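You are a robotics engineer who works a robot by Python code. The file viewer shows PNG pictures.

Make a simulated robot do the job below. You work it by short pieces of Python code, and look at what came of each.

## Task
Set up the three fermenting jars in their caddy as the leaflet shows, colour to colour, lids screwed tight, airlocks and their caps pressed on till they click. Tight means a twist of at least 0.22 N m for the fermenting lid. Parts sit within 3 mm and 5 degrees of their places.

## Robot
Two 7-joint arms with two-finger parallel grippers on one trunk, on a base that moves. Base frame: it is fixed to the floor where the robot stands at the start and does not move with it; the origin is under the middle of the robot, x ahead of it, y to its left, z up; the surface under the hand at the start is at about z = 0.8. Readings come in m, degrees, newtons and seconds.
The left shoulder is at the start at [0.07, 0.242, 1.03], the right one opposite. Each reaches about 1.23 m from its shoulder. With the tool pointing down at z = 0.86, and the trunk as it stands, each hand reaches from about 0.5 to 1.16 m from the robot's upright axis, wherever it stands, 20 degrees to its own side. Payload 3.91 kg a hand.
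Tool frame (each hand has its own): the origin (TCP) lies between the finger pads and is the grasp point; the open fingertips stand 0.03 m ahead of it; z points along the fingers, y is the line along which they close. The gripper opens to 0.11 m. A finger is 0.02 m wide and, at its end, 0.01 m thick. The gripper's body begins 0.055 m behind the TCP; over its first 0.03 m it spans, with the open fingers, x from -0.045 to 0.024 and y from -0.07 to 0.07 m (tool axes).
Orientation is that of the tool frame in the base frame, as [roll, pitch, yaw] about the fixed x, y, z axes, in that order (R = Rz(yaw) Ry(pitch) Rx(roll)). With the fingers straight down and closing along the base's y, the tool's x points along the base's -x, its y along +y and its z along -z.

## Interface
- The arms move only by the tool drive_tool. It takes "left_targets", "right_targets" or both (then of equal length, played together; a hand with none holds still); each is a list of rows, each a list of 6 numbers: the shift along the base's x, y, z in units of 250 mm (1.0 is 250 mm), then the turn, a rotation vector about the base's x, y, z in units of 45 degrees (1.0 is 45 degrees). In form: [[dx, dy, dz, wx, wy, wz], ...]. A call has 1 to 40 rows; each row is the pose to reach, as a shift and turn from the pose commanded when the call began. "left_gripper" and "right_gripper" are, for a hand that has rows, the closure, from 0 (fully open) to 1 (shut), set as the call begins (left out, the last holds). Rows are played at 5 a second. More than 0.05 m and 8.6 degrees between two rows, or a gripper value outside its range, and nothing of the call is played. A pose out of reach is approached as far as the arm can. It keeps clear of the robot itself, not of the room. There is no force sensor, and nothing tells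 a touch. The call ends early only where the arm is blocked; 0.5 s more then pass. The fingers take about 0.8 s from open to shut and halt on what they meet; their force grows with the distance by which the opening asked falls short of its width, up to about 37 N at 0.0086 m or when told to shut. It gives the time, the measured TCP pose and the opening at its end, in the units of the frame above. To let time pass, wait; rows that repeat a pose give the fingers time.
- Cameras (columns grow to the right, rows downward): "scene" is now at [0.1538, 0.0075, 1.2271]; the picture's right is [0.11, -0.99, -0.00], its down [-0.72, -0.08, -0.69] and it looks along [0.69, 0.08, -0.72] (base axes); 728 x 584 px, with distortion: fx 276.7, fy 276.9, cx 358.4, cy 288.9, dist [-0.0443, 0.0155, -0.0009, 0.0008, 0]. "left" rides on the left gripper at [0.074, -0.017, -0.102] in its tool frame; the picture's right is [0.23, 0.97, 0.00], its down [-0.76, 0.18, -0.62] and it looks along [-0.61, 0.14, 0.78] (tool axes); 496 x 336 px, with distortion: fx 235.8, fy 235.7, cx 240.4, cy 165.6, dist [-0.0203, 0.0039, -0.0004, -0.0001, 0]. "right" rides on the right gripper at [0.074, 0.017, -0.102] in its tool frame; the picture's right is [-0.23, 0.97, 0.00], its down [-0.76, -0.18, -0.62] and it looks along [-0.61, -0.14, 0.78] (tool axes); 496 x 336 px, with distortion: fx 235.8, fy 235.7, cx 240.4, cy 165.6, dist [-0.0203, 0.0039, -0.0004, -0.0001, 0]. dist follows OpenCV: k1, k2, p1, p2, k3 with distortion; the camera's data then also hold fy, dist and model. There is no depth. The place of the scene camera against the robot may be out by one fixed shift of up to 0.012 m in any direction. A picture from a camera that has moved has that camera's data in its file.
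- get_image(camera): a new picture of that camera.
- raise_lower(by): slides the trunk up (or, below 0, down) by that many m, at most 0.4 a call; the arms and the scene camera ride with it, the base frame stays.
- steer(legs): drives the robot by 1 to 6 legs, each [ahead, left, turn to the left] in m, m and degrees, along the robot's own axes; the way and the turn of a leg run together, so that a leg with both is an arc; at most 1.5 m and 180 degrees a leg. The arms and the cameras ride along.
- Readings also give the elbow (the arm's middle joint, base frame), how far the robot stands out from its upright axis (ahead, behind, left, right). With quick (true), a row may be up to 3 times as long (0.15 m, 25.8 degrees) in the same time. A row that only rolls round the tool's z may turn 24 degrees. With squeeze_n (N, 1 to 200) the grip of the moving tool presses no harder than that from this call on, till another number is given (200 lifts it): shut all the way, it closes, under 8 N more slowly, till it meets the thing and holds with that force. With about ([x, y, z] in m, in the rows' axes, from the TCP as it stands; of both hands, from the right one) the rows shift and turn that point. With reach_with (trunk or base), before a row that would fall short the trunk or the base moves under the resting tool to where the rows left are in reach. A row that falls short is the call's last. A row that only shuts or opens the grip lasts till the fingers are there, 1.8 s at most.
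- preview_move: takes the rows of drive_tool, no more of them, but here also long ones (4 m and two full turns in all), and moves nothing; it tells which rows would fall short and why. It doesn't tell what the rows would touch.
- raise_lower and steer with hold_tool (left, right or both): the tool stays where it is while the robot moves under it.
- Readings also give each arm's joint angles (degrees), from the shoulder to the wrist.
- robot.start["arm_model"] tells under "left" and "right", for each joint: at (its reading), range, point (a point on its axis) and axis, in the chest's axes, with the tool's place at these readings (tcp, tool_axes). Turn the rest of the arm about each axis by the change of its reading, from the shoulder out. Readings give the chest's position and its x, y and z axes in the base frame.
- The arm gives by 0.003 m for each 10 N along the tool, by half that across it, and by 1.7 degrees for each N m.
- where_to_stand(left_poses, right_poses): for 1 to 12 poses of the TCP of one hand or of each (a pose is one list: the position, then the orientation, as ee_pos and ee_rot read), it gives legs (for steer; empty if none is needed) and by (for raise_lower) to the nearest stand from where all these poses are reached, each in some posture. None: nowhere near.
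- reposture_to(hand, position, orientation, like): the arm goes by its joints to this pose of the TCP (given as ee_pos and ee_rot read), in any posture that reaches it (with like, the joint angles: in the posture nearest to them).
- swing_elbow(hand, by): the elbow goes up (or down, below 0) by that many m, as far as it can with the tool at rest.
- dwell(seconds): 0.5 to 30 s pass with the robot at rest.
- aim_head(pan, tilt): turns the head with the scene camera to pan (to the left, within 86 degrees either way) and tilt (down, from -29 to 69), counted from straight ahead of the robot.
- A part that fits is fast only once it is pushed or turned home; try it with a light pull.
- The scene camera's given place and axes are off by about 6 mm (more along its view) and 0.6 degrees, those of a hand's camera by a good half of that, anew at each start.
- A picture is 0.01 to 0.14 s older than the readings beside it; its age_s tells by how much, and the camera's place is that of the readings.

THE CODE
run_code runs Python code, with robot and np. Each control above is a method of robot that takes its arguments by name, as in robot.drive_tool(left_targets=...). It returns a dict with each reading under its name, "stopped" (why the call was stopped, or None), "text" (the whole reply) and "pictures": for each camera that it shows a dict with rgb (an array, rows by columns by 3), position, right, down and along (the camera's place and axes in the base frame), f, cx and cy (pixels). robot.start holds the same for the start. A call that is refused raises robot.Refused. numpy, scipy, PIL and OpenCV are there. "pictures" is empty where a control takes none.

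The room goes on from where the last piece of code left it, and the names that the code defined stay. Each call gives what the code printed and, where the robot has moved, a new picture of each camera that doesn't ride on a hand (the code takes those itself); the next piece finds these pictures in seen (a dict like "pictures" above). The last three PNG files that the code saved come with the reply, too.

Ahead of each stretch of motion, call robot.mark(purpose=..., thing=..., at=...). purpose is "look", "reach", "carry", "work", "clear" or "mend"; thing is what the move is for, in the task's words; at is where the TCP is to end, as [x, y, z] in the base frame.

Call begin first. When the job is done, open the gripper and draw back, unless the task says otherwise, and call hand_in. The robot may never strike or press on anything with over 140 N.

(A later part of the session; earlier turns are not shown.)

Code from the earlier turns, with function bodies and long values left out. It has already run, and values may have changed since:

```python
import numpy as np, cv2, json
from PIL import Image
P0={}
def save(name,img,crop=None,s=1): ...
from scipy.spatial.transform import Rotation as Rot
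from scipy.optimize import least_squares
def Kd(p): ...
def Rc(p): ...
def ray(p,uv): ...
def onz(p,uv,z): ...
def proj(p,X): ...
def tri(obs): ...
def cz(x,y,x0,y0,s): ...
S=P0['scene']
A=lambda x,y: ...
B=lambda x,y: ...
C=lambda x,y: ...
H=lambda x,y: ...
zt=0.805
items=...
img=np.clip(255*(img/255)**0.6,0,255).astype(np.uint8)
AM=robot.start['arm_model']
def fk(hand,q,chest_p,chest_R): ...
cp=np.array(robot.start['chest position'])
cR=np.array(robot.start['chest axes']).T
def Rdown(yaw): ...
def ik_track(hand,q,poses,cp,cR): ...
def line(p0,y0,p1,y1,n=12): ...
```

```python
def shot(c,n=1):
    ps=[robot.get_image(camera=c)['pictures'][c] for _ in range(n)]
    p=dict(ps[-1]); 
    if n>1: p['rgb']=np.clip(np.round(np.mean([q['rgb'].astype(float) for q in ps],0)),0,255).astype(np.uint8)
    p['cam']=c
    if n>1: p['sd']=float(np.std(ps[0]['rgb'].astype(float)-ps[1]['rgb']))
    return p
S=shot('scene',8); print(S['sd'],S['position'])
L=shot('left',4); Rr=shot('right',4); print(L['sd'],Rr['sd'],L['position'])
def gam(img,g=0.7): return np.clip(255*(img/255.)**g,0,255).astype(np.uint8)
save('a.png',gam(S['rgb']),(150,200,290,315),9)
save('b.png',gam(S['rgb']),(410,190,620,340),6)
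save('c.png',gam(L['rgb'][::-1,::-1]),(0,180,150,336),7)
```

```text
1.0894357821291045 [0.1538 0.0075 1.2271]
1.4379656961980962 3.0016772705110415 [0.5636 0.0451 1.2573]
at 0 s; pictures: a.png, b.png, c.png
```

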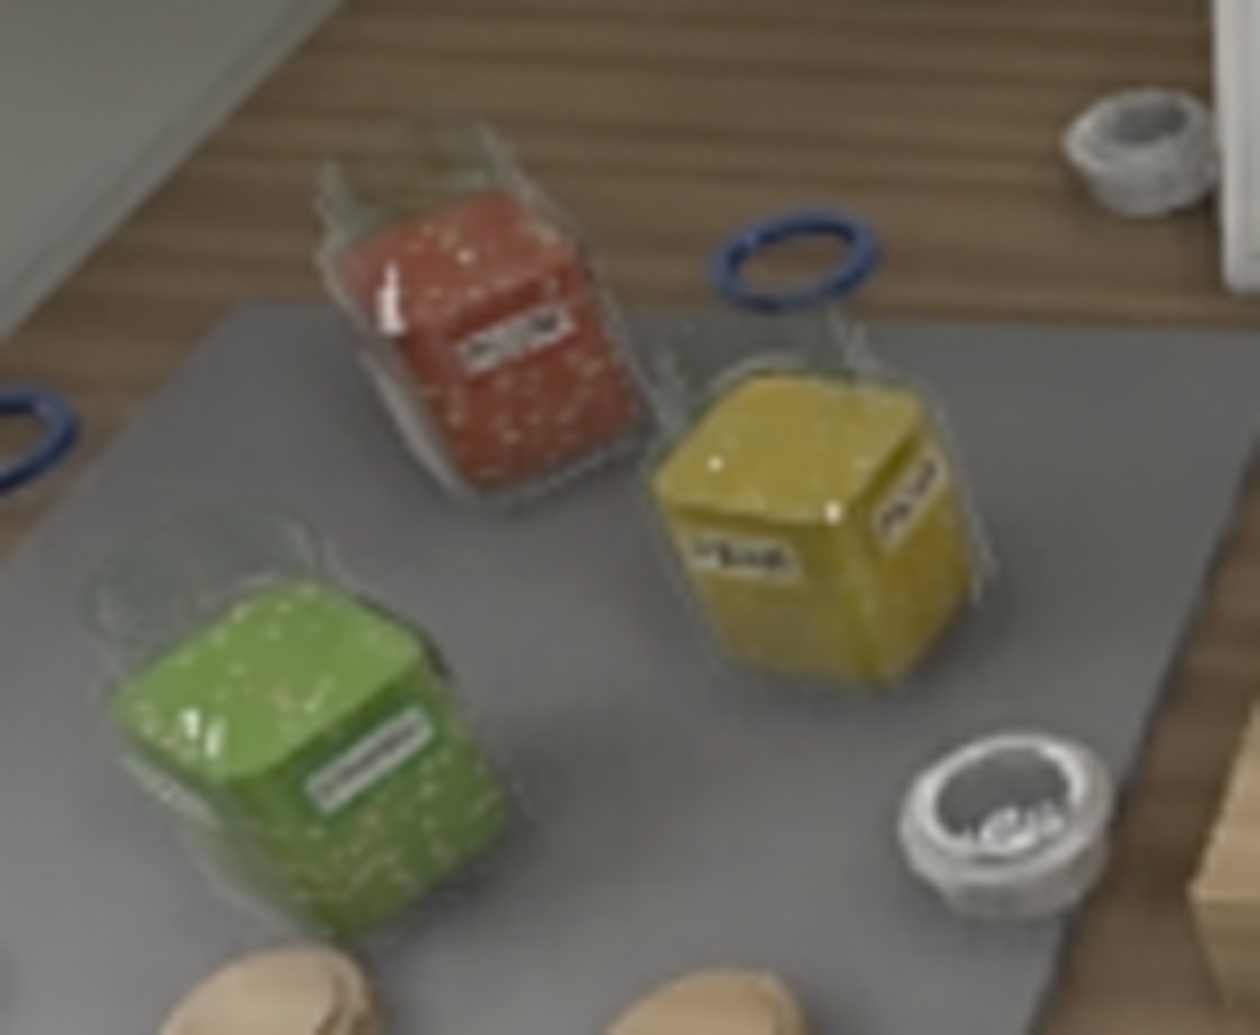

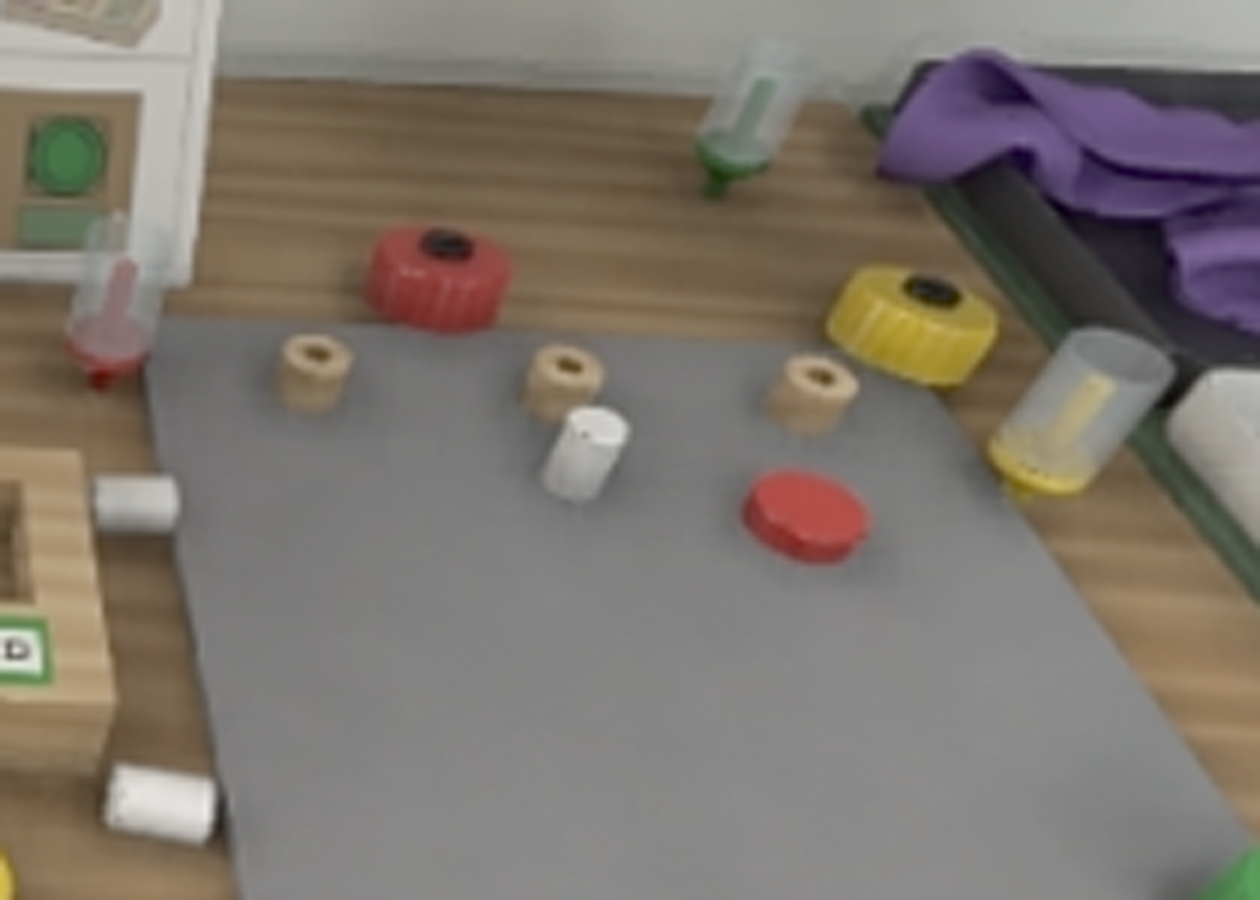

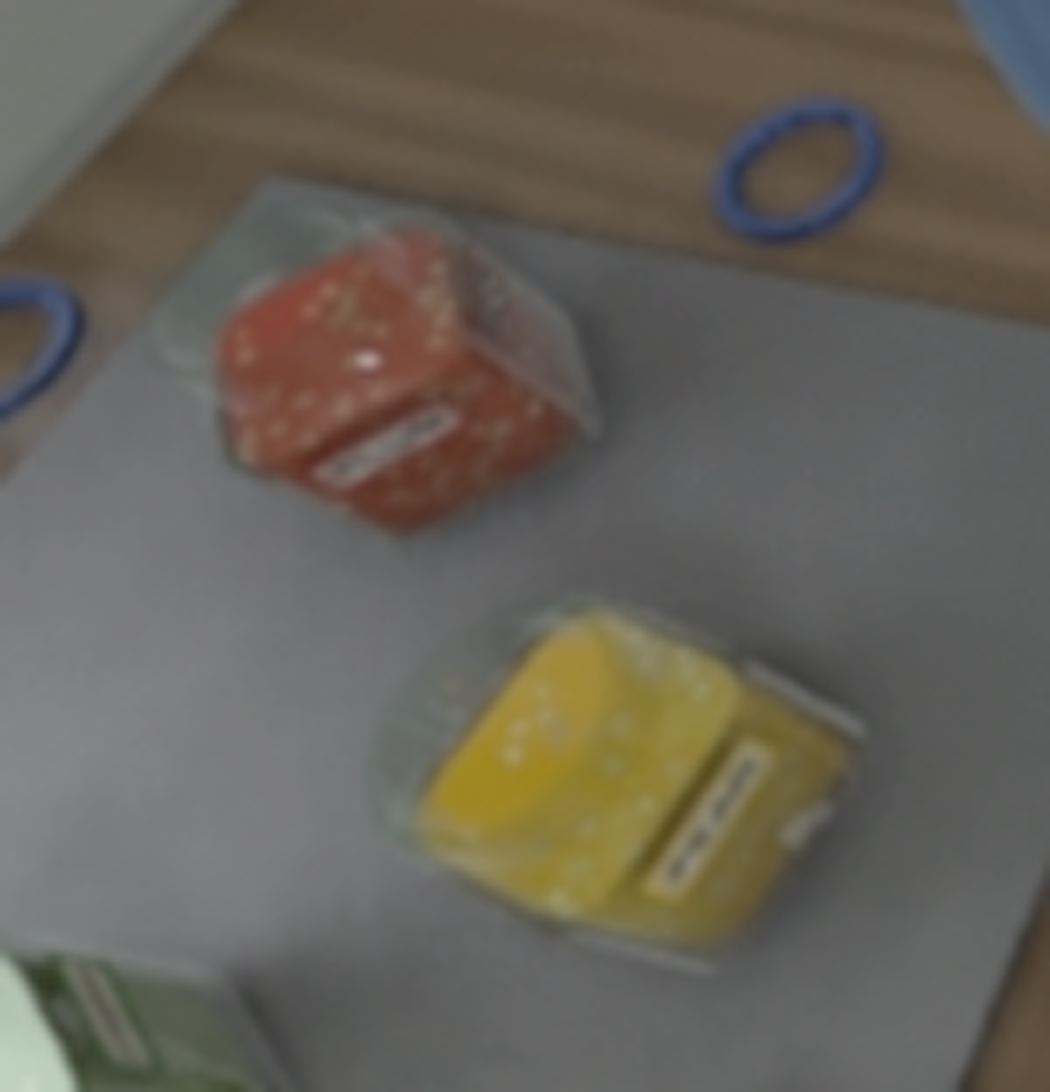

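```python
A9=lambda x,y:cz(x,y,150,200,9)
def sq(cx,cy,yaw,w,z):
    a=np.radians(yaw)+np.array([45,-45,-135,135])*np.pi/180 # FL FR NR NL
    return np.c_[cx+w/np.sqrt(2)*np.cos(a),cy+w/np.sqrt(2)*np.sin(a),np.ones(4)*z]
J={'Y':dict(top={0:(655,487),1:(745,372),2:(928,398),3:(850,525)},bot={0:(730,672),3:(890,690),2:(980,575)},x0=[.58,.31,60]),
'G':dict(top={0:(105,715),1:(310,578),2:(435,660),3:(225,785)},bot={3:(340,940),2:(515,812)},x0=[.49,.39,30]),
'R':dict(top={0:(340,255),1:(500,188),2:(580,262),3:(400,335)},bot={3:(490,495),2:(640,425)},x0=[.64,.43,20])}
for k,j in J.items():
    def f(x):
        r=[]
        for key,z in(('top',x[4]),('bot',0.811)):
            c=sq(x[0],x[1],x[2],x[3],z)
            for i,uv in j[key].items(): r+=list(proj(S,c[i])-A9(*uv))
        return r
    s=least_squares(f,j['x0']+[.05,.86]); print(k,s.x,np.abs(s.fun).max())
for (bx,by,bh,dz) in [(-.12,-.25,0,.12),(-.08,-.28,0,.1),(-.1,-.25,0,.25)]:
    Rb=Rot.from_euler('z',bh,degrees=True).as_matrix(); c=Rb@cp+[bx,by,dz]; cr=Rb@cR
    print('stand',bx,by,bh,dz)
    p0=Rb@np.array(robot.start['left_ee_pos'])+[bx,by,dz]
    for nm,p1,yw in [('jarR',(.64,.43,.87),200),('jarG',(.49,.39,.87),210),('w1',(.8,.31,.84),180),('w3',(.38,.56,.84),240),('ring2',(.63,.6,.84),270),('ring3',(.4,.08,.84),180),('cad',(.55,-.03,.9),180)]:
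        o=ik_track('left',robot.start['left_joint angles'],line(p0,180+bh,p1,yw),c,cr)
        print('  ',nm,np.round(o[-1][0]),o[-1][1],round(o[-1][2],4))
    p0=Rb@np.array(robot.start['right_ee_pos'])+[bx,by,dz]
    for nm,p1,yw in [('lidG',(.46,-.44,.84),180),('cadR',(.545,.14,.92),180),('cadR',(.545,.14,1.02),180),('airG',(.87,-.39,.88),180),('capY',(.44,-.03,.84),180)]:
        o=ik_track('right',robot.start['right_joint angles'],line(p0,180+bh,p1,yw),c,cr)
        print('  R',nm,np.round(o[-1][0]),o[-1][1],round(o[-1][2],4))
```

```text
Y [ 0.5869  0.3174 85.8395  0.0464  0.8658] 1.68583794958829
G [ 0.5023  0.4042 63.4009  0.0485  0.8595] 1.1533744274444189
R [ 0.6548  0.4412 50.2655  0.0452  0.8643] 0.7122507951934267
stand -0.12 -0.25 0 0.12
   jarR [  69.   72.  -73.   84.  -96.   87. -148.] [0.1444 0.4942 1.0889] 0.0
   jarG [  66.   87.  -75.  107.  -94.   82. -129.] [0.0148 0.53   1.1319] 0.0
   w1 [  73.   51.  -74.   65. -101.   88. -167.] [0.3062 0.3886 1.0537] 0.0
   w3 [  65.  100.  -82.  101.  -89.   73. -119.] [-0.0976  0.5316  1.1774] 0.0
   ring2 [ 70.  72. -75.  64. -94.  83. -98.] [0.1442 0.4943 1.0892] 0.0001
   ring3 [  64.   73.  -77.  134. -104.   86. -119.] [0.1276 0.498  1.0714] 0.0
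   cad [  73.   52.  -76.  117.  -99.   95. -117.] [0.2945 0.399  1.0543] 0.0
  R lidG [  74.   54.  -87.  128. -103.   88. -106.] [ 0.2847 -0.9081  1.0565] 0.0
  R cadR [ 85. -11. -89.  75. -95.  91. -94.] [ 0.4716 -0.3552  1.1044] 0.0
  R cadR [ 92. -11. -85.  75. -90.  95. -94.] [ 0.4729 -0.3537  1.1687] 0.0
  R airG [  82.   23.  -83.   62.  -98.   89. -142.] [ 0.4562 -0.6716  1.0804] 0.0
  R capY [  78.    8.  -92.  106. -102.   90.  -82.] [ 0.4778 -0.5292  1.0352] 0.0
stand -0.08 -0.28 0 0.1
   jarR [  69.   77.  -72.   87.  -95.   88. -150.] [0.1426 0.4801 1.0847] 0.0
   jarG [  67.   92.  -75.  109.  -92.   82. -132.] [0.008  0.5039 1.1327] 0.0
   w1 [  73.   56.  -73.   71. -100.   89. -166.] [0.3066 0.393  1.0433] 0.0
   w3 [  67.  104.  -84.  101.  -88.   73. -123.] [-0.0961  0.496   1.171 ] 0.0
   ring2 [  70.   76.  -75.   67.  -93.   84. -100.] [0.1472 0.4786 1.0836] 0.0001
   ring3 [  63.   79.  -76.  139. -102.   85. -121.] [0.1131 0.4874 1.0783] 0.0
   cad [  73.   58.  -75.  123.  -97.   96. -116.] [0.2976 0.4001 1.0461] 0.0
  R lidG [  75.   52.  -87.  132. -103.   90. -100.] [ 0.3401 -0.9259  1.0395] 0.0
  R cadR [ 86. -14. -88.  76. -94.  91. -90.] [ 0.5051 -0.3589  1.0995] 0.0
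  R cadR [ 94. -14. -85.  75. -88.  95. -90.] [ 0.5042 -0.357   1.1655] 0.0
  R airG [  82.   25.  -83.   70.  -98.   91. -135.] [ 0.4913 -0.7173  1.0667] 0.0
  R capY [  79.    4.  -92.  108. -101.   91.  -76.] [ 0.5219 -0.5239  1.0294] 0.0
stand -0.1 -0.25 0 0.25
   jarR [  61.   71.  -76.   83.  -97.   76. -148.] [0.1597 0.4911 1.1871] 0.0
   jarG [  58.   85.  -80.  105.  -99.   69. -128.] [0.044  0.5276 1.241 ] 0.0
   w1 [  66.   50.  -76.   63. -102.   79. -167.] [0.3159 0.3827 1.1347] 0.0
   w3 [  57.   96.  -89.   97.  -91.   58. -119.] [-0.0462  0.5339  1.2913] 0.0001
   ring2 [ 61.  70. -78.  62. -91.  72. -99.] [0.1664 0.4875 1.1819] 0.0
   ring3 [  55.   71.  -85.  130. -117.   77. -118.] [0.146  0.4908 1.1619] 0.0
   cad [  65.   53.  -82.  116. -109.   86. -117.] [0.2965 0.3993 1.1351] 0.0
  R lidG [  65.   53.  -92.  124. -115.   80. -106.] [ 0.2918 -0.9011  1.1283] 0.0
  R cadR [  76.  -11.  -93.   75. -103.   86.  -94.] [ 0.4773 -0.3543  1.1514] 0.0
  R cadR [ 83. -11. -90.  77. -97.  90. -92.] [ 0.4901 -0.3576  1.2147] 0.0
  R airG [  75.   23.  -86.   62. -102.   82. -141.] [ 0.4635 -0.6716  1.1475] 0.0
  R capY [  68.    8.  -96.  103. -113.   86.  -83.] [ 0.4707 -0.5274  1.0772] 0.0
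at 0 s; pictures: none, as the robot has not moved
```

```python
ST={'last':robot.start}
def upd(r,pr=True):
    ST['last']=r
    if pr:
        print('stopped',r['stopped'],'t',r.get('t'))
        for h in('left','right'):
            if h+'_ee_pos' in r: print(h,r[h+'_ee_pos'],r[h+'_ee_rot'],'gap',r[h+'_finger_gap'],'q',r[h+'_joint angles'],'elb',r[h+'_elbow'])
        print('base',r.get('robot x, y, heading'),'out',r.get('stands out'),'chest',r.get('chest position'))
    return r
PICS={'S0':S,'L0':L,'R0':Rr}
for k in PICS: PICS[k]['rd']={a:b for a,b in robot.start.items() if a not in('pictures','arm_model','text')}
robot.mark(purpose='reach',thing='fermenting jars',at=[0.54,-0.21,1.27])
r=upd(robot.steer(legs=[[-0.10,-0.27,0]]))
print(r['text'])
r=upd(robot.raise_lower(by=0.12))
```

```text
stopped None t 2.6
left [0.5376, -0.2075, 1.1546] [179.7, -0.2, 179.8] gap 0.1097 q [99.8, 32.2, -64.9, 108.9, -71.3, 115.2, -97.4] elb [0.4361, 0.2352, 1.1262]
right [0.5841, -0.7368, 1.1053] [179.9, -0.1, 179.7] gap 0.11 q [99.0, 66.9, -70.7, 104.1, -79.3, 115.4, -139.7] elb [0.2051, -0.9949, 1.0802]
base [-0.0994, -0.2669, -0.3] out [0.752, 0.27, 0.59, 0.819] chest [-0.0912, -0.2699, 1.0295]
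t: 2.6
left_ee_pos: [0.5376, -0.2075, 1.1546]
left_ee_rot: [179.7, -0.2, 179.8]
left_finger_gap: 0.1097
left_joint angles: [99.8, 32.2, -64.9, 108.9, -71.3, 115.2, -97.4]
left_elbow: [0.4361, 0.2352, 1.1262]
right_ee_pos: [0.5841, -0.7368, 1.1053]
right_ee_rot: [179.9, -0.1, 179.7]
right_finger_gap: 0.11
right_joint angles: [99.0, 66.9, -70.7, 104.1, -79.3, 115.4, -139.7]
right_elbow: [0.2051, -0.9949, 1.0802]
trunk travel left (down, up): [-0.475, 0.465]
robot x, y, heading: [-0.0994, -0.2669, -0.3]
stands out: [0.752, 0.27, 0.59, 0.819]
chest position: [-0.0912, -0.2699, 1.0295]
chest axes: [[1.0, -0.0028, -0.0089], [0.0028, 1.0, 0.0031], [0.0089, -0.0031, 1.0]]
head pan, tilt: [6.5, 45.7]
stopped None t 4.6
left [0.5382, -0.2049, 1.273] [179.8, -0.2, 179.9] gap 0.1097 q [99.9, 32.3, -64.9, 108.9, -71.1, 115.2, -97.3] elb [0.4376, 0.2356, 1.2459]
right [0.5847, -0.7343, 1.2239] [179.9, -0.1, 179.8] gap 0.11 q [99.3, 66.9, -71.0, 104.2, -79.2, 115.4, -139.7] elb [0.2083, -0.9923, 1.1991]
base [-0.0992, -0.2666, -0.2] out [0.753, 0.27, 0.59, 0.819] chest [-0.0889, -0.2683, 1.1468]
at 5 s; pictures: scene
```

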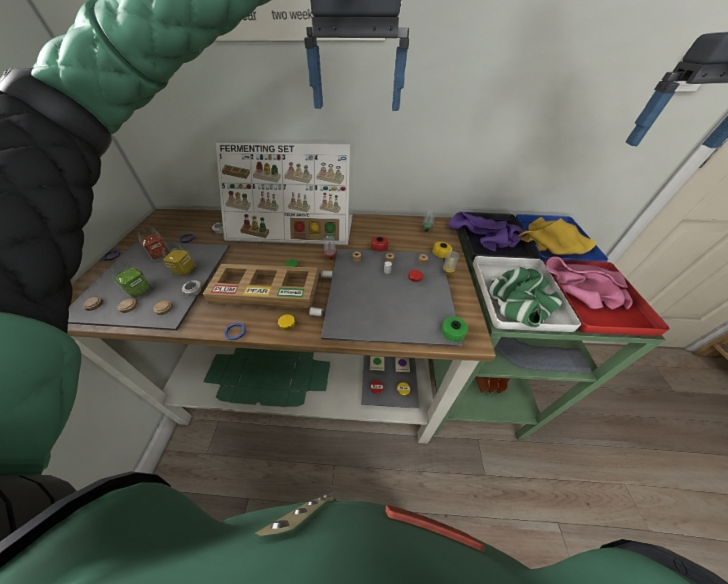

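```python
def snap(name,c,n=3):
    p=shot(c,n); p['rd']={a:b for a,b in ST['last'].items() if a not in('pictures','arm_model','text')}; PICS[name]=p; return p
S1=snap('S1','scene',4);L1=snap('L1','left');R1=snap('R1','right')
for p in (S1,L1,R1): print({k:v for k,v in p.items() if k in('position','right','down','along')})
save('a.png',gam(S1['rgb']),(50,130,330,360),5)
save('b.png',gam(L1['rgb'][::-1,::-1]),None,2.5)
save('c.png',gam(R1['rgb'][::-1,::-1]),None,2.5)
```

```text
{'position': array([ 0.0548, -0.2593,  1.3456]), 'right': array([ 0.1111, -0.9938, -0.0035]), 'down': array([-0.7171, -0.0778, -0.6927]), 'along': array([ 0.6881,  0.0795, -0.7213])}
{'position': array([ 0.4645, -0.223 ,  1.377 ]), 'right': array([-0.2244,  0.9745,  0.0016]), 'down': array([0.7624, 0.1746, 0.6232]), 'along': array([ 0.607 ,  0.141 , -0.7822])}
{'position': array([ 0.512 , -0.7185,  1.326 ]), 'right': array([ 0.2281,  0.9736, -0.0002]), 'down': array([ 0.7629, -0.1786,  0.6213]), 'along': array([ 0.6049, -0.1419, -0.7835])}
at 5 s; pictures: a.png, b.png, c.png
```

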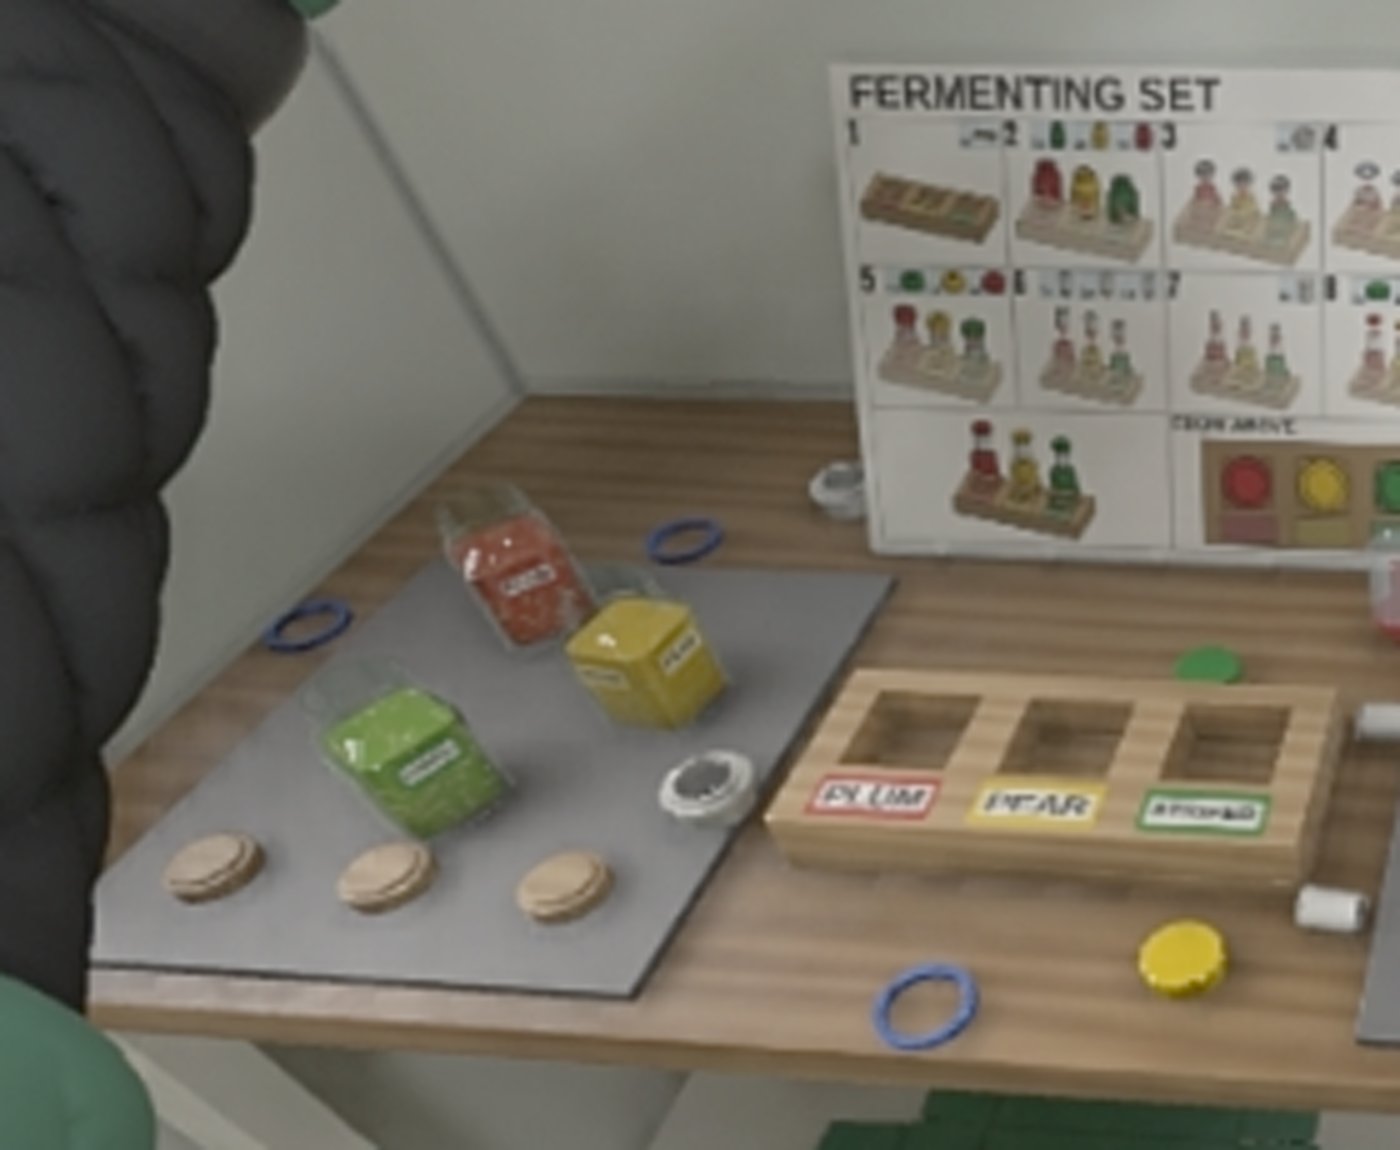

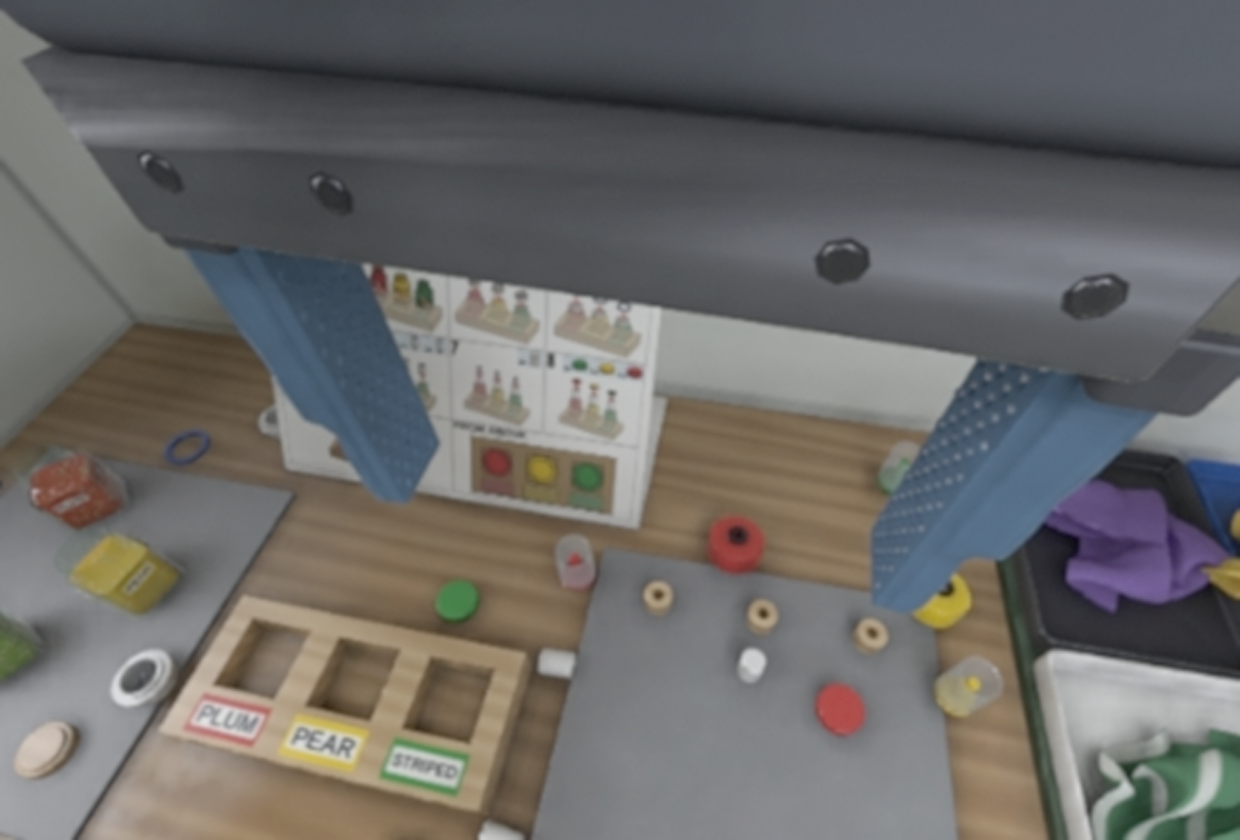

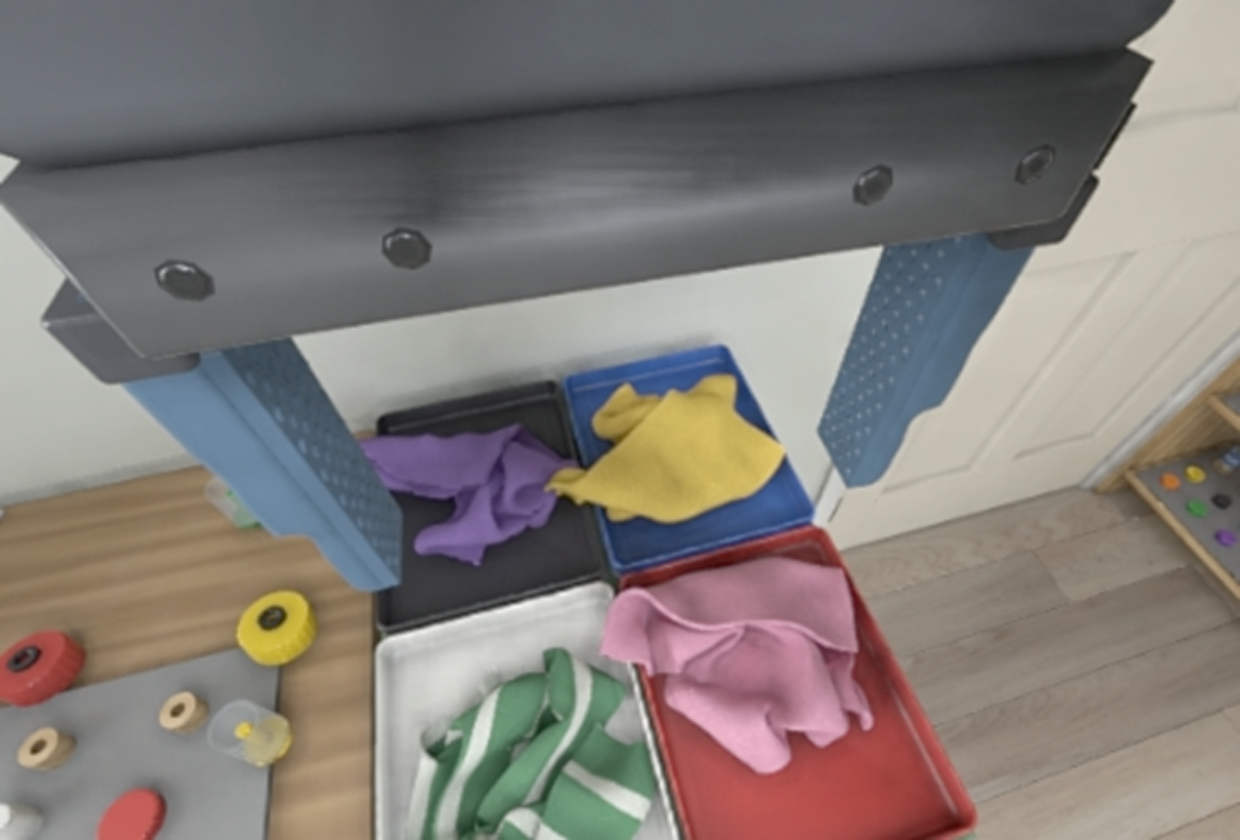

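```python
from scipy.spatial.transform import Slerp
def Reul(e): return Rot.from_euler('xyz',e,degrees=True).as_matrix()
def meas(h,r=None):
    r=r or ST['last']; return np.array(r[h+'_ee_pos']),Reul(r[h+'_ee_rot'])
for k,p in PICS.items():
    if p['cam']!='scene':
        t,R=meas(p['cam'],p['rd']); print(k,R.T@(p['position']-t),Rot.from_matrix(R.T@Rc(p)).as_euler('xyz',degrees=True))
CMD={h:list(meas(h)) for h in('left','right')}
LOG=[]
def path(p0,R0,wps,v=0.045,w=8.0,blend=0.04,acc=0.02):
    # wps: list of (pos,R[,v]) ; returns list of (p,R) rows
    P=[np.array(p0,float)];Rs=[R0];V=[]
    for wp in wps:
        P.append(np.array(wp[0],float));Rs.append(wp[1] if wp[1] is not None else Rs[-1]);V.append(wp[2] if len(wp)>2 else v)
    n=len(wps); sl=Slerp(np.arange(n+1),Rot.from_matrix(np.array(Rs)))
    Ls=[max(np.linalg.norm(P[i+1]-P[i]),1e-6) for i in range(n)]
    u=np.linspace(0,n,n*400+1); pts=np.array([np.interp(u,np.arange(n+1),[p[k] for p in P]) for k in range(3)]).T
    for i in range(1,n):
        b=min(blend,0.45*Ls[i-1],0.45*Ls[i]); ua,ub=i-b/Ls[i-1],i+b/Ls[i]
        a=P[i]+(P[i-1]-P[i])*b/Ls[i-1]; c=P[i]+(P[i+1]-P[i])*b/Ls[i]
        m=(u>=ua)&(u<=ub); s=np.where(u[m]<i,0.5*(u[m]-ua)/(i-ua),0.5+0.5*(u[m]-i)/(ub-i))[:,None]
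        pts[m]=(1-s)**2*a+2*s*(1-s)*P[i]+s*s*c
    rr=sl(u); dp=np.linalg.norm(np.diff(pts,axis=0),axis=1); dr=np.degrees((rr[1:]*rr[:-1].inv()).magnitude())
    seg=np.minimum(u[:-1].astype(int),n-1); ds=np.maximum(np.maximum(dp,dr*0.045/w),1e-9)
    vm=np.minimum(np.array(V)[seg]*ds/np.maximum(dp,1e-12),0.045)
    for i in range(len(vm)): vm[i]=min(vm[i],np.sqrt((vm[i-1] if i else 0.004)**2+2*acc*ds[i]))
    for i in range(len(vm)-1,-1,-1): vm[i]=min(vm[i],np.sqrt((vm[i+1] if i<len(vm)-1 else 0.004)**2+2*acc*ds[i]))
    T=np.r_[0,np.cumsum(ds/vm)]; N=max(1,int(np.ceil(T[-1]-1e-6))); uu=np.interp(np.linspace(0,T[-1],N+1)[1:],T,u)
    return [(np.array([np.interp(x,u,pts[:,k]) for k in range(3)]),sl(min(x,n)).as_matrix()) for x in uu]
def torows(h,poses):
    p0,R0=CMD[h]; rows=[]; prev=np.zeros(3)
    for p,R in poses:
        rv=Rot.from_matrix(R@R0.T).as_rotvec(); a=np.linalg.norm(rv)
        if a>1e-6:
            alt=rv*(1-2*np.pi/a)
            if np.linalg.norm(alt-prev)<np.linalg.norm(rv-prev): rv=alt
        prev=rv
        rows.append([float(x) for x in np.r_[(p-p0)/0.25,np.degrees(rv)/45]])
    return rows
def play(poses,grip=None,pr=True,**kw):
    # poses: dict hand->list
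    grip=grip or {}
    n=max(len(v) for v in poses.values())
    poses={h:list(v)+[v[-1]]*(n-len(v)) for h,v in poses.items()}
    for i in range(0,n,40):
        args=dict(kw)
        for h,v in poses.items():
            args[h+'_targets']=torows(h,v[i:i+40])
            if h in grip and grip[h] is not None and i==0: args[h+'_gripper']=float(np.clip(grip[h],0,1))
        r=robot.drive_tool(**args); ST['last']=r
        if r['stopped']:
            print('!!! STOPPED',r['text'])
            for h in poses: CMD[h]=list(meas(h))
            return r
        for h,v in poses.items(): CMD[h]=[v[i:i+40][-1][0].copy(),v[i:i+40][-1][1].copy()]
    for h in poses:
        p,R=meas(h); e=(p-CMD[h][0])*1000; er=np.degrees(Rot.from_matrix(R@CMD[h][1].T).as_rotvec())
        LOG.append((h,CMD[h][0].copy(),CMD[h][1].copy(),p,R,r[h+'_finger_gap']))
        if pr: print(h,'n',n,'t',r['t'],'pos',p,'err mm',np.round(e,1),'deg',np.round(er,2),'gap',r[h+'_finger_gap'],'\n   q',r[h+'_joint angles'],'elb',r[h+'_elbow'],'out',r['stands out'])
    extra=[l for l in r['text'].split('\n') if not any(l.startswith(s) for s in('t:','left_','right_','trunk travel','robot x','stands out','chest','head pan'))]
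    if extra: print('NOTE',extra)
    return r
def gap2g(gap): return None if gap is None else 1-gap/0.11
def go(h,wps,gap=None,pr=True,hold=0,v=0.045,w=8.0,blend=0.04,**kw):
    ps=path(*CMD[h],wps,v=v,w=w,blend=blend); ps+= [ps[-1]]*hold
    return play({h:ps},{h:gap2g(gap)},pr,**kw)
def grip(h,gap,pr=True,**kw): return play({h:[tuple(CMD[h])]},{h:gap2g(gap)},pr,**kw)
def view(name,p,crop=None,s=2.5,g=0.75):
    img=p['rgb'] if p['cam']=='scene' else p['rgb'][::-1,::-1]
    save(name,gam(np.ascontiguousarray(img),g),crop,s)
robot.mark(purpose='reach',thing='yellow jar',at=[0.587,0.317,0.88])
r=go('left',[((0.51,0.03,1.0),Rdown(180))])
L2=snap('L2','left'); view('a.png',L2)
```

```text
L0 [ 0.0743 -0.0162 -0.1029] [-38.617   -0.0001  76.8947]
R0 [ 0.0755  0.0161 -0.1021] [-38.6302   0.0947 103.1374]
L1 [ 0.074  -0.0179 -0.1038] [-38.6951  -0.1508  76.9318]
R1 [ 0.0729  0.0157 -0.1019] [-38.5336  -0.087  102.9859]
left n 10 t 7.8 pos [0.5087 0.0289 1.0025] err mm [-1.3 -1.1  2.5] deg [ 0.2  0.2 -0.1] gap 0.1097 
   q [93.1, 65.3, -87.8, 126.8, -86.3, 93.1, -118.4] elb [0.2301, 0.4506, 1.1674] out [0.752, 0.27, 0.799, 0.817]
NOTE ["left joints allow a turn about the tool's z of: [50.0, -290.0]"]
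at 8 s; pictures: scene, a.png
```

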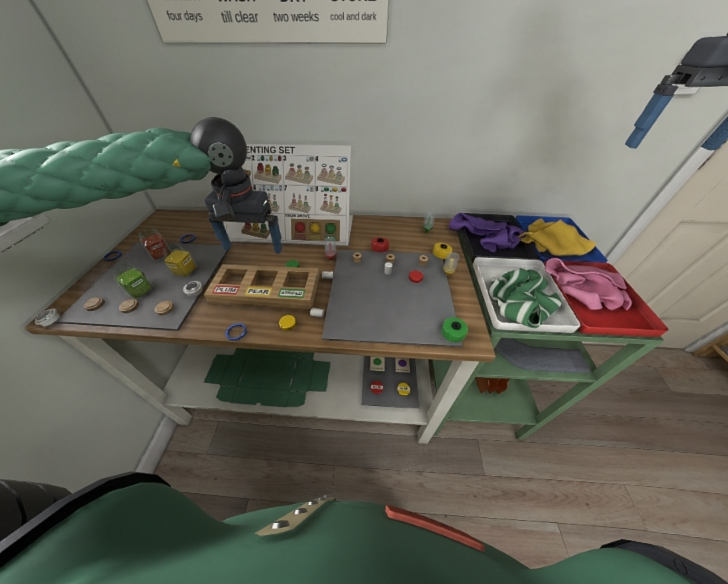

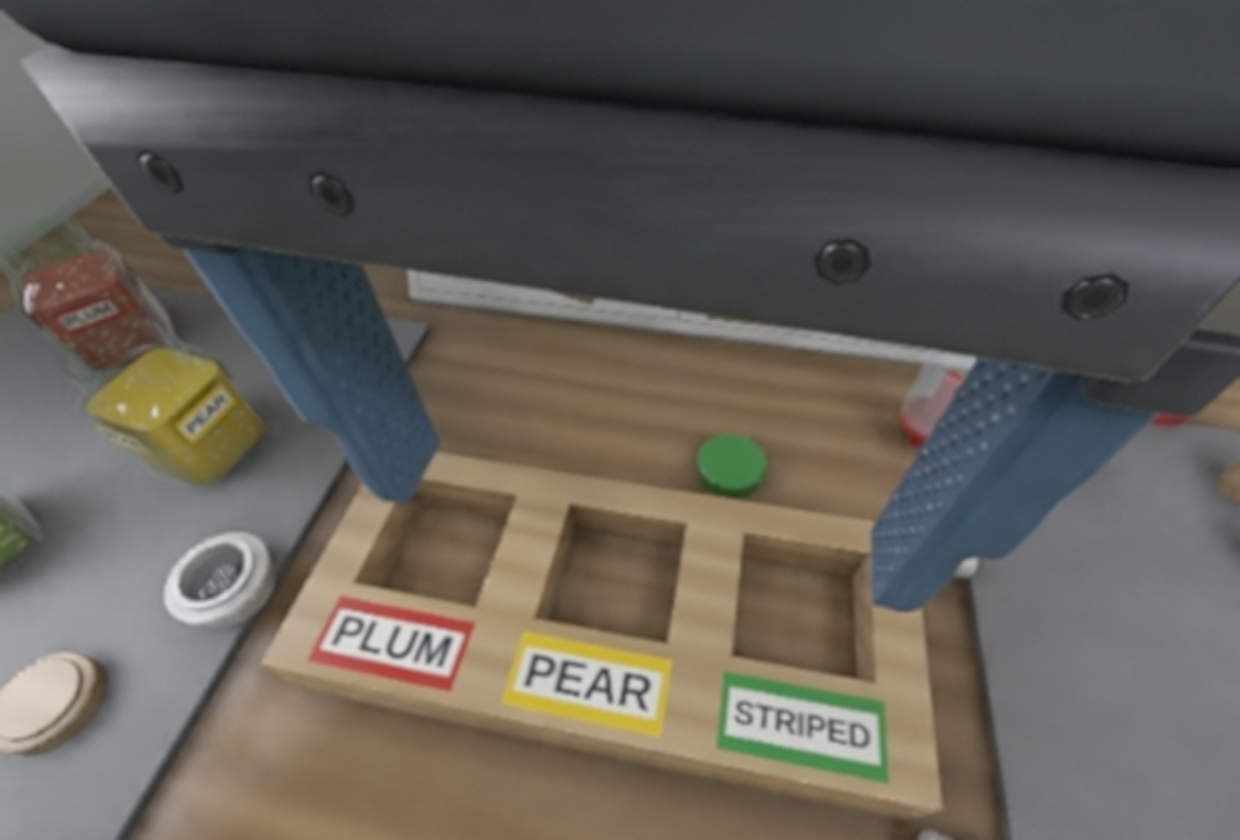

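```python
L2=snap('L2','left',10)
MN={'left':(np.array([0.074,-0.017,-0.102]),Reul([-38.63,0,76.9])),'right':(np.array([0.074,0.017,-0.102]),Reul([-38.63,0,103.1]))}
DM={'left':np.zeros(6),'right':np.zeros(6),'scene':np.zeros(6)}
def toolcam(h,dm=None):
    dm=DM[h] if dm is None else dm
    R=Rot.from_rotvec(dm[3:]).as_matrix()@MN[h][1]; p=dict(P0[h]); p['cam']=h
    p.update(position=MN[h][0]+dm[:3],right=R[:,0],down=R[:,1],along=R[:,2]); return p
def flip(p,uv):
    uv=np.array(uv,float)
    return uv if p['cam']=='scene' else np.array([495,335])-uv
def overlay(name,p,curves,crop=None,s=3,g=0.75,img=None,contrast=False):
    im=p['rgb'] if img is None else img
    if p['cam']!='scene': im=im[::-1,::-1]
    if crop is None: crop=(0,0,im.shape[1],im.shape[0])
    x0,y0,x1,y1=[int(v) for v in crop]; x0=max(x0,0);y0=max(y0,0)
    im=np.ascontiguousarray(im[y0:y1,x0:x1]).astype(float)
    if contrast:
        lo,hi=np.percentile(im,[1,99]); im=np.clip((im-lo)/(hi-lo),0,1)*255
    im=cv2.resize(gam(im,g),None,fx=s,fy=s,interpolation=cv2.INTER_CUBIC)
    cols=[(255,0,255),(0,255,255),(255,128,0),(0,255,0),(255,255,0),(255,0,0)]
    for i,c in enumerate(curves):
        uv=flip(p,proj(p,c)).reshape(-1,2); uv=(uv-[x0,y0]+.5)*s-.5
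        for a in uv:
            if np.abs(a).max()<1e4: cv2.circle(im,(int(a[0]*16),int(a[1]*16)),22,cols[i%6],-1,cv2.LINE_AA,4)
    if name: Image.fromarray(im).save(name)
    return im
def seg(a,b,n=12): return np.linspace(a,b,n)
def poly(P,n=10): return np.vstack([seg(P[i],P[(i+1)%len(P)],n) for i in range(len(P))])
def circ(c,r,n=48,a0=0,a1=360):
    a=np.radians(np.linspace(a0,a1,n)); return np.c_[c[0]+r*np.cos(a),c[1]+r*np.sin(a),np.full(n,c[2])]
tc=toolcam('left'); g=0.1097/2
cur=[poly(np.array([[.01,s*g,.03],[-.01,s*g,.03],[-.01,s*g,-.03],[.01,s*g,-.03]]),7) for s in(1,-1)]
overlay('a.png',tc,cur,(65,85,195,215),8,img=L2['rgb'],contrast=True)
overlay('b.png',tc,cur,(335,130,475,260),8,img=L2['rgb'],contrast=True)
```

```text
at 8 s; pictures: a.png, b.png
```

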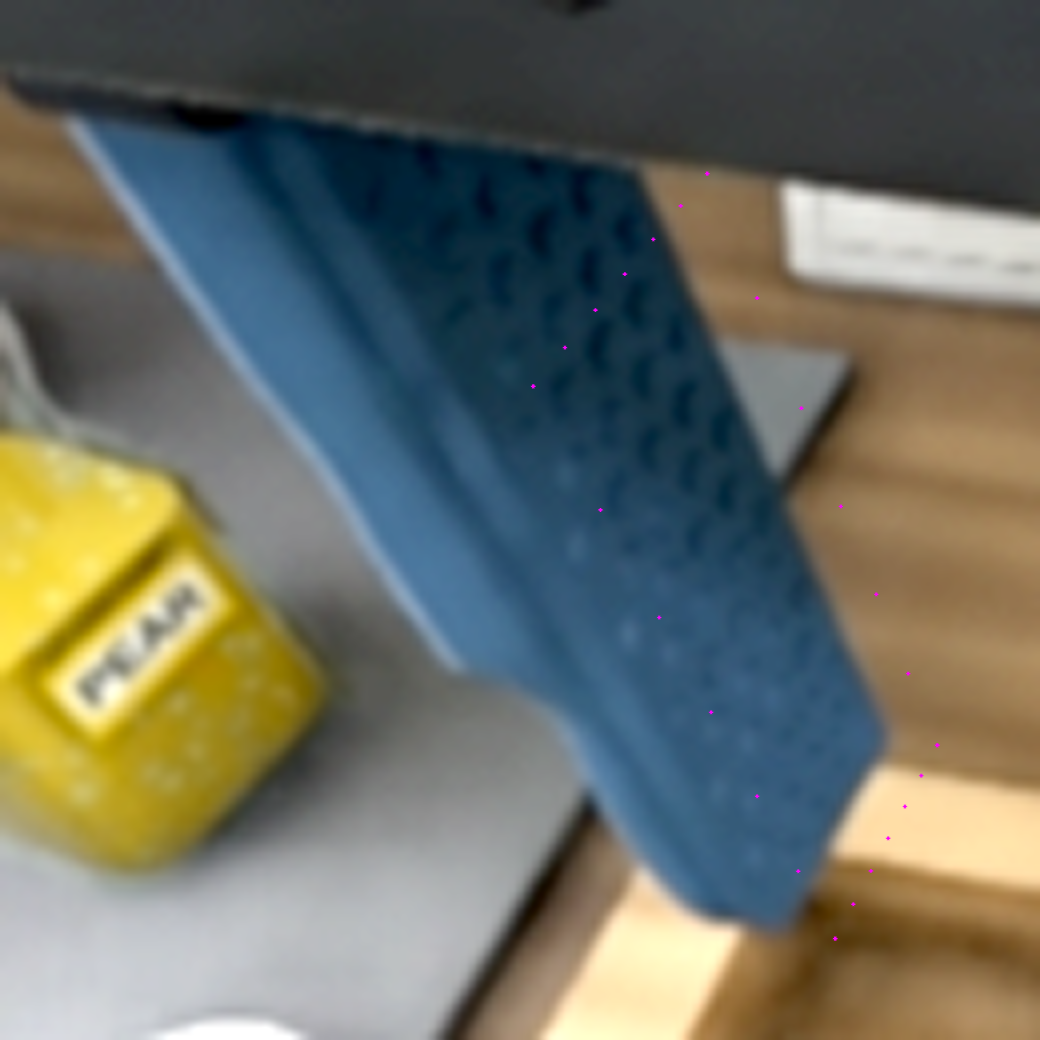

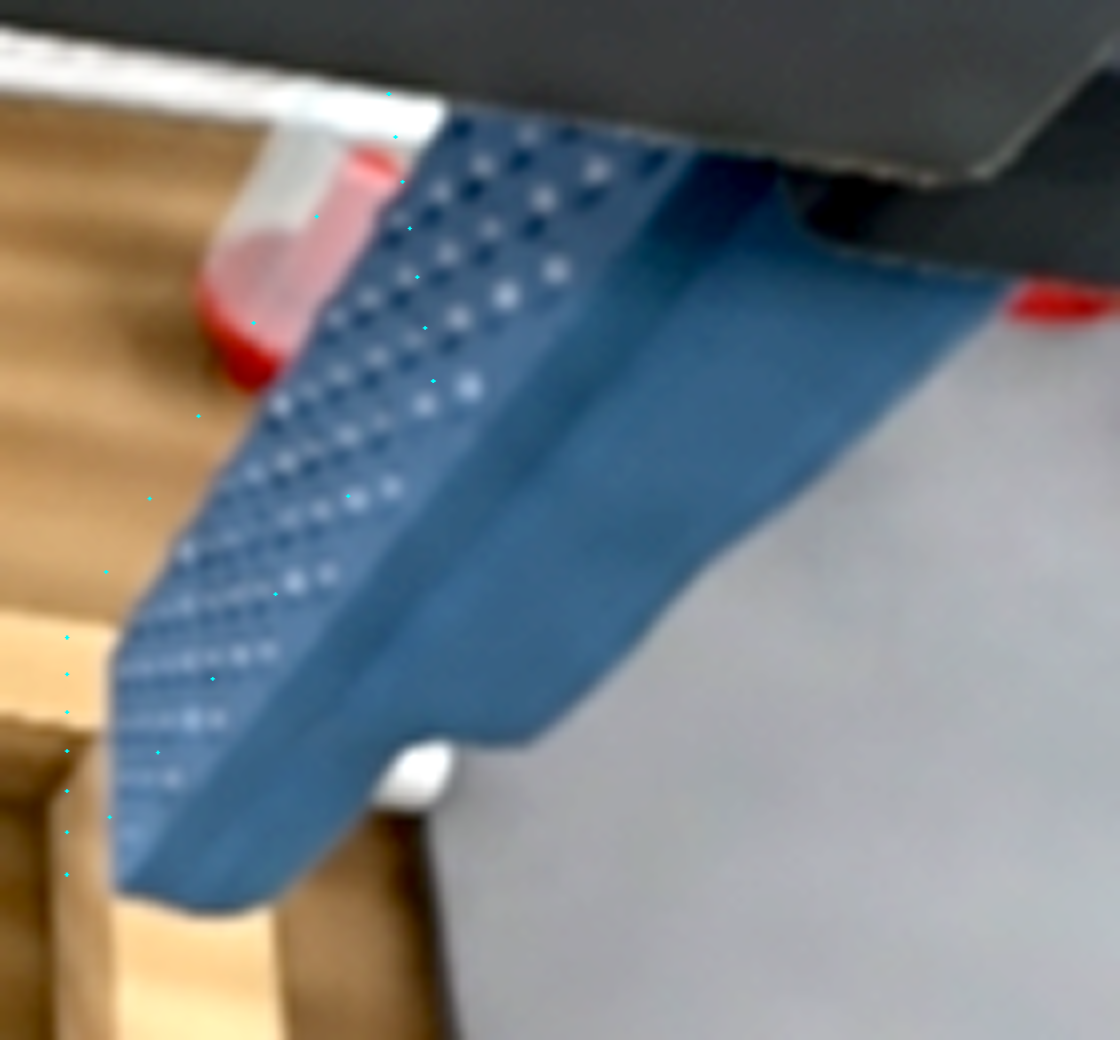

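```python
r=go('left',[((0.580,0.317,0.965),Rdown(176))],gap=0.085)
L3=snap('L3','left',6); view('a.png',L3)
S3=snap('S3','scene',3); view('b.png',S3,(0,100,330,360),4)
```

```text
left n 9 t 10.6 pos [0.5793 0.3155 0.9675] err mm [-0.7 -1.5  2.5] deg [-0.11 -0.19 -0.  ] gap 0.0849 
   q [90.7, 79.7, -89.4, 105.7, -89.8, 90.7, -157.9] elb [0.1047, 0.5007, 1.1513] out [0.752, 0.27, 0.848, 0.815]
NOTE ["left joints allow a turn about the tool's z of: [10.0, -330.0]"]
at 11 s; pictures: scene, a.png, b.png
```

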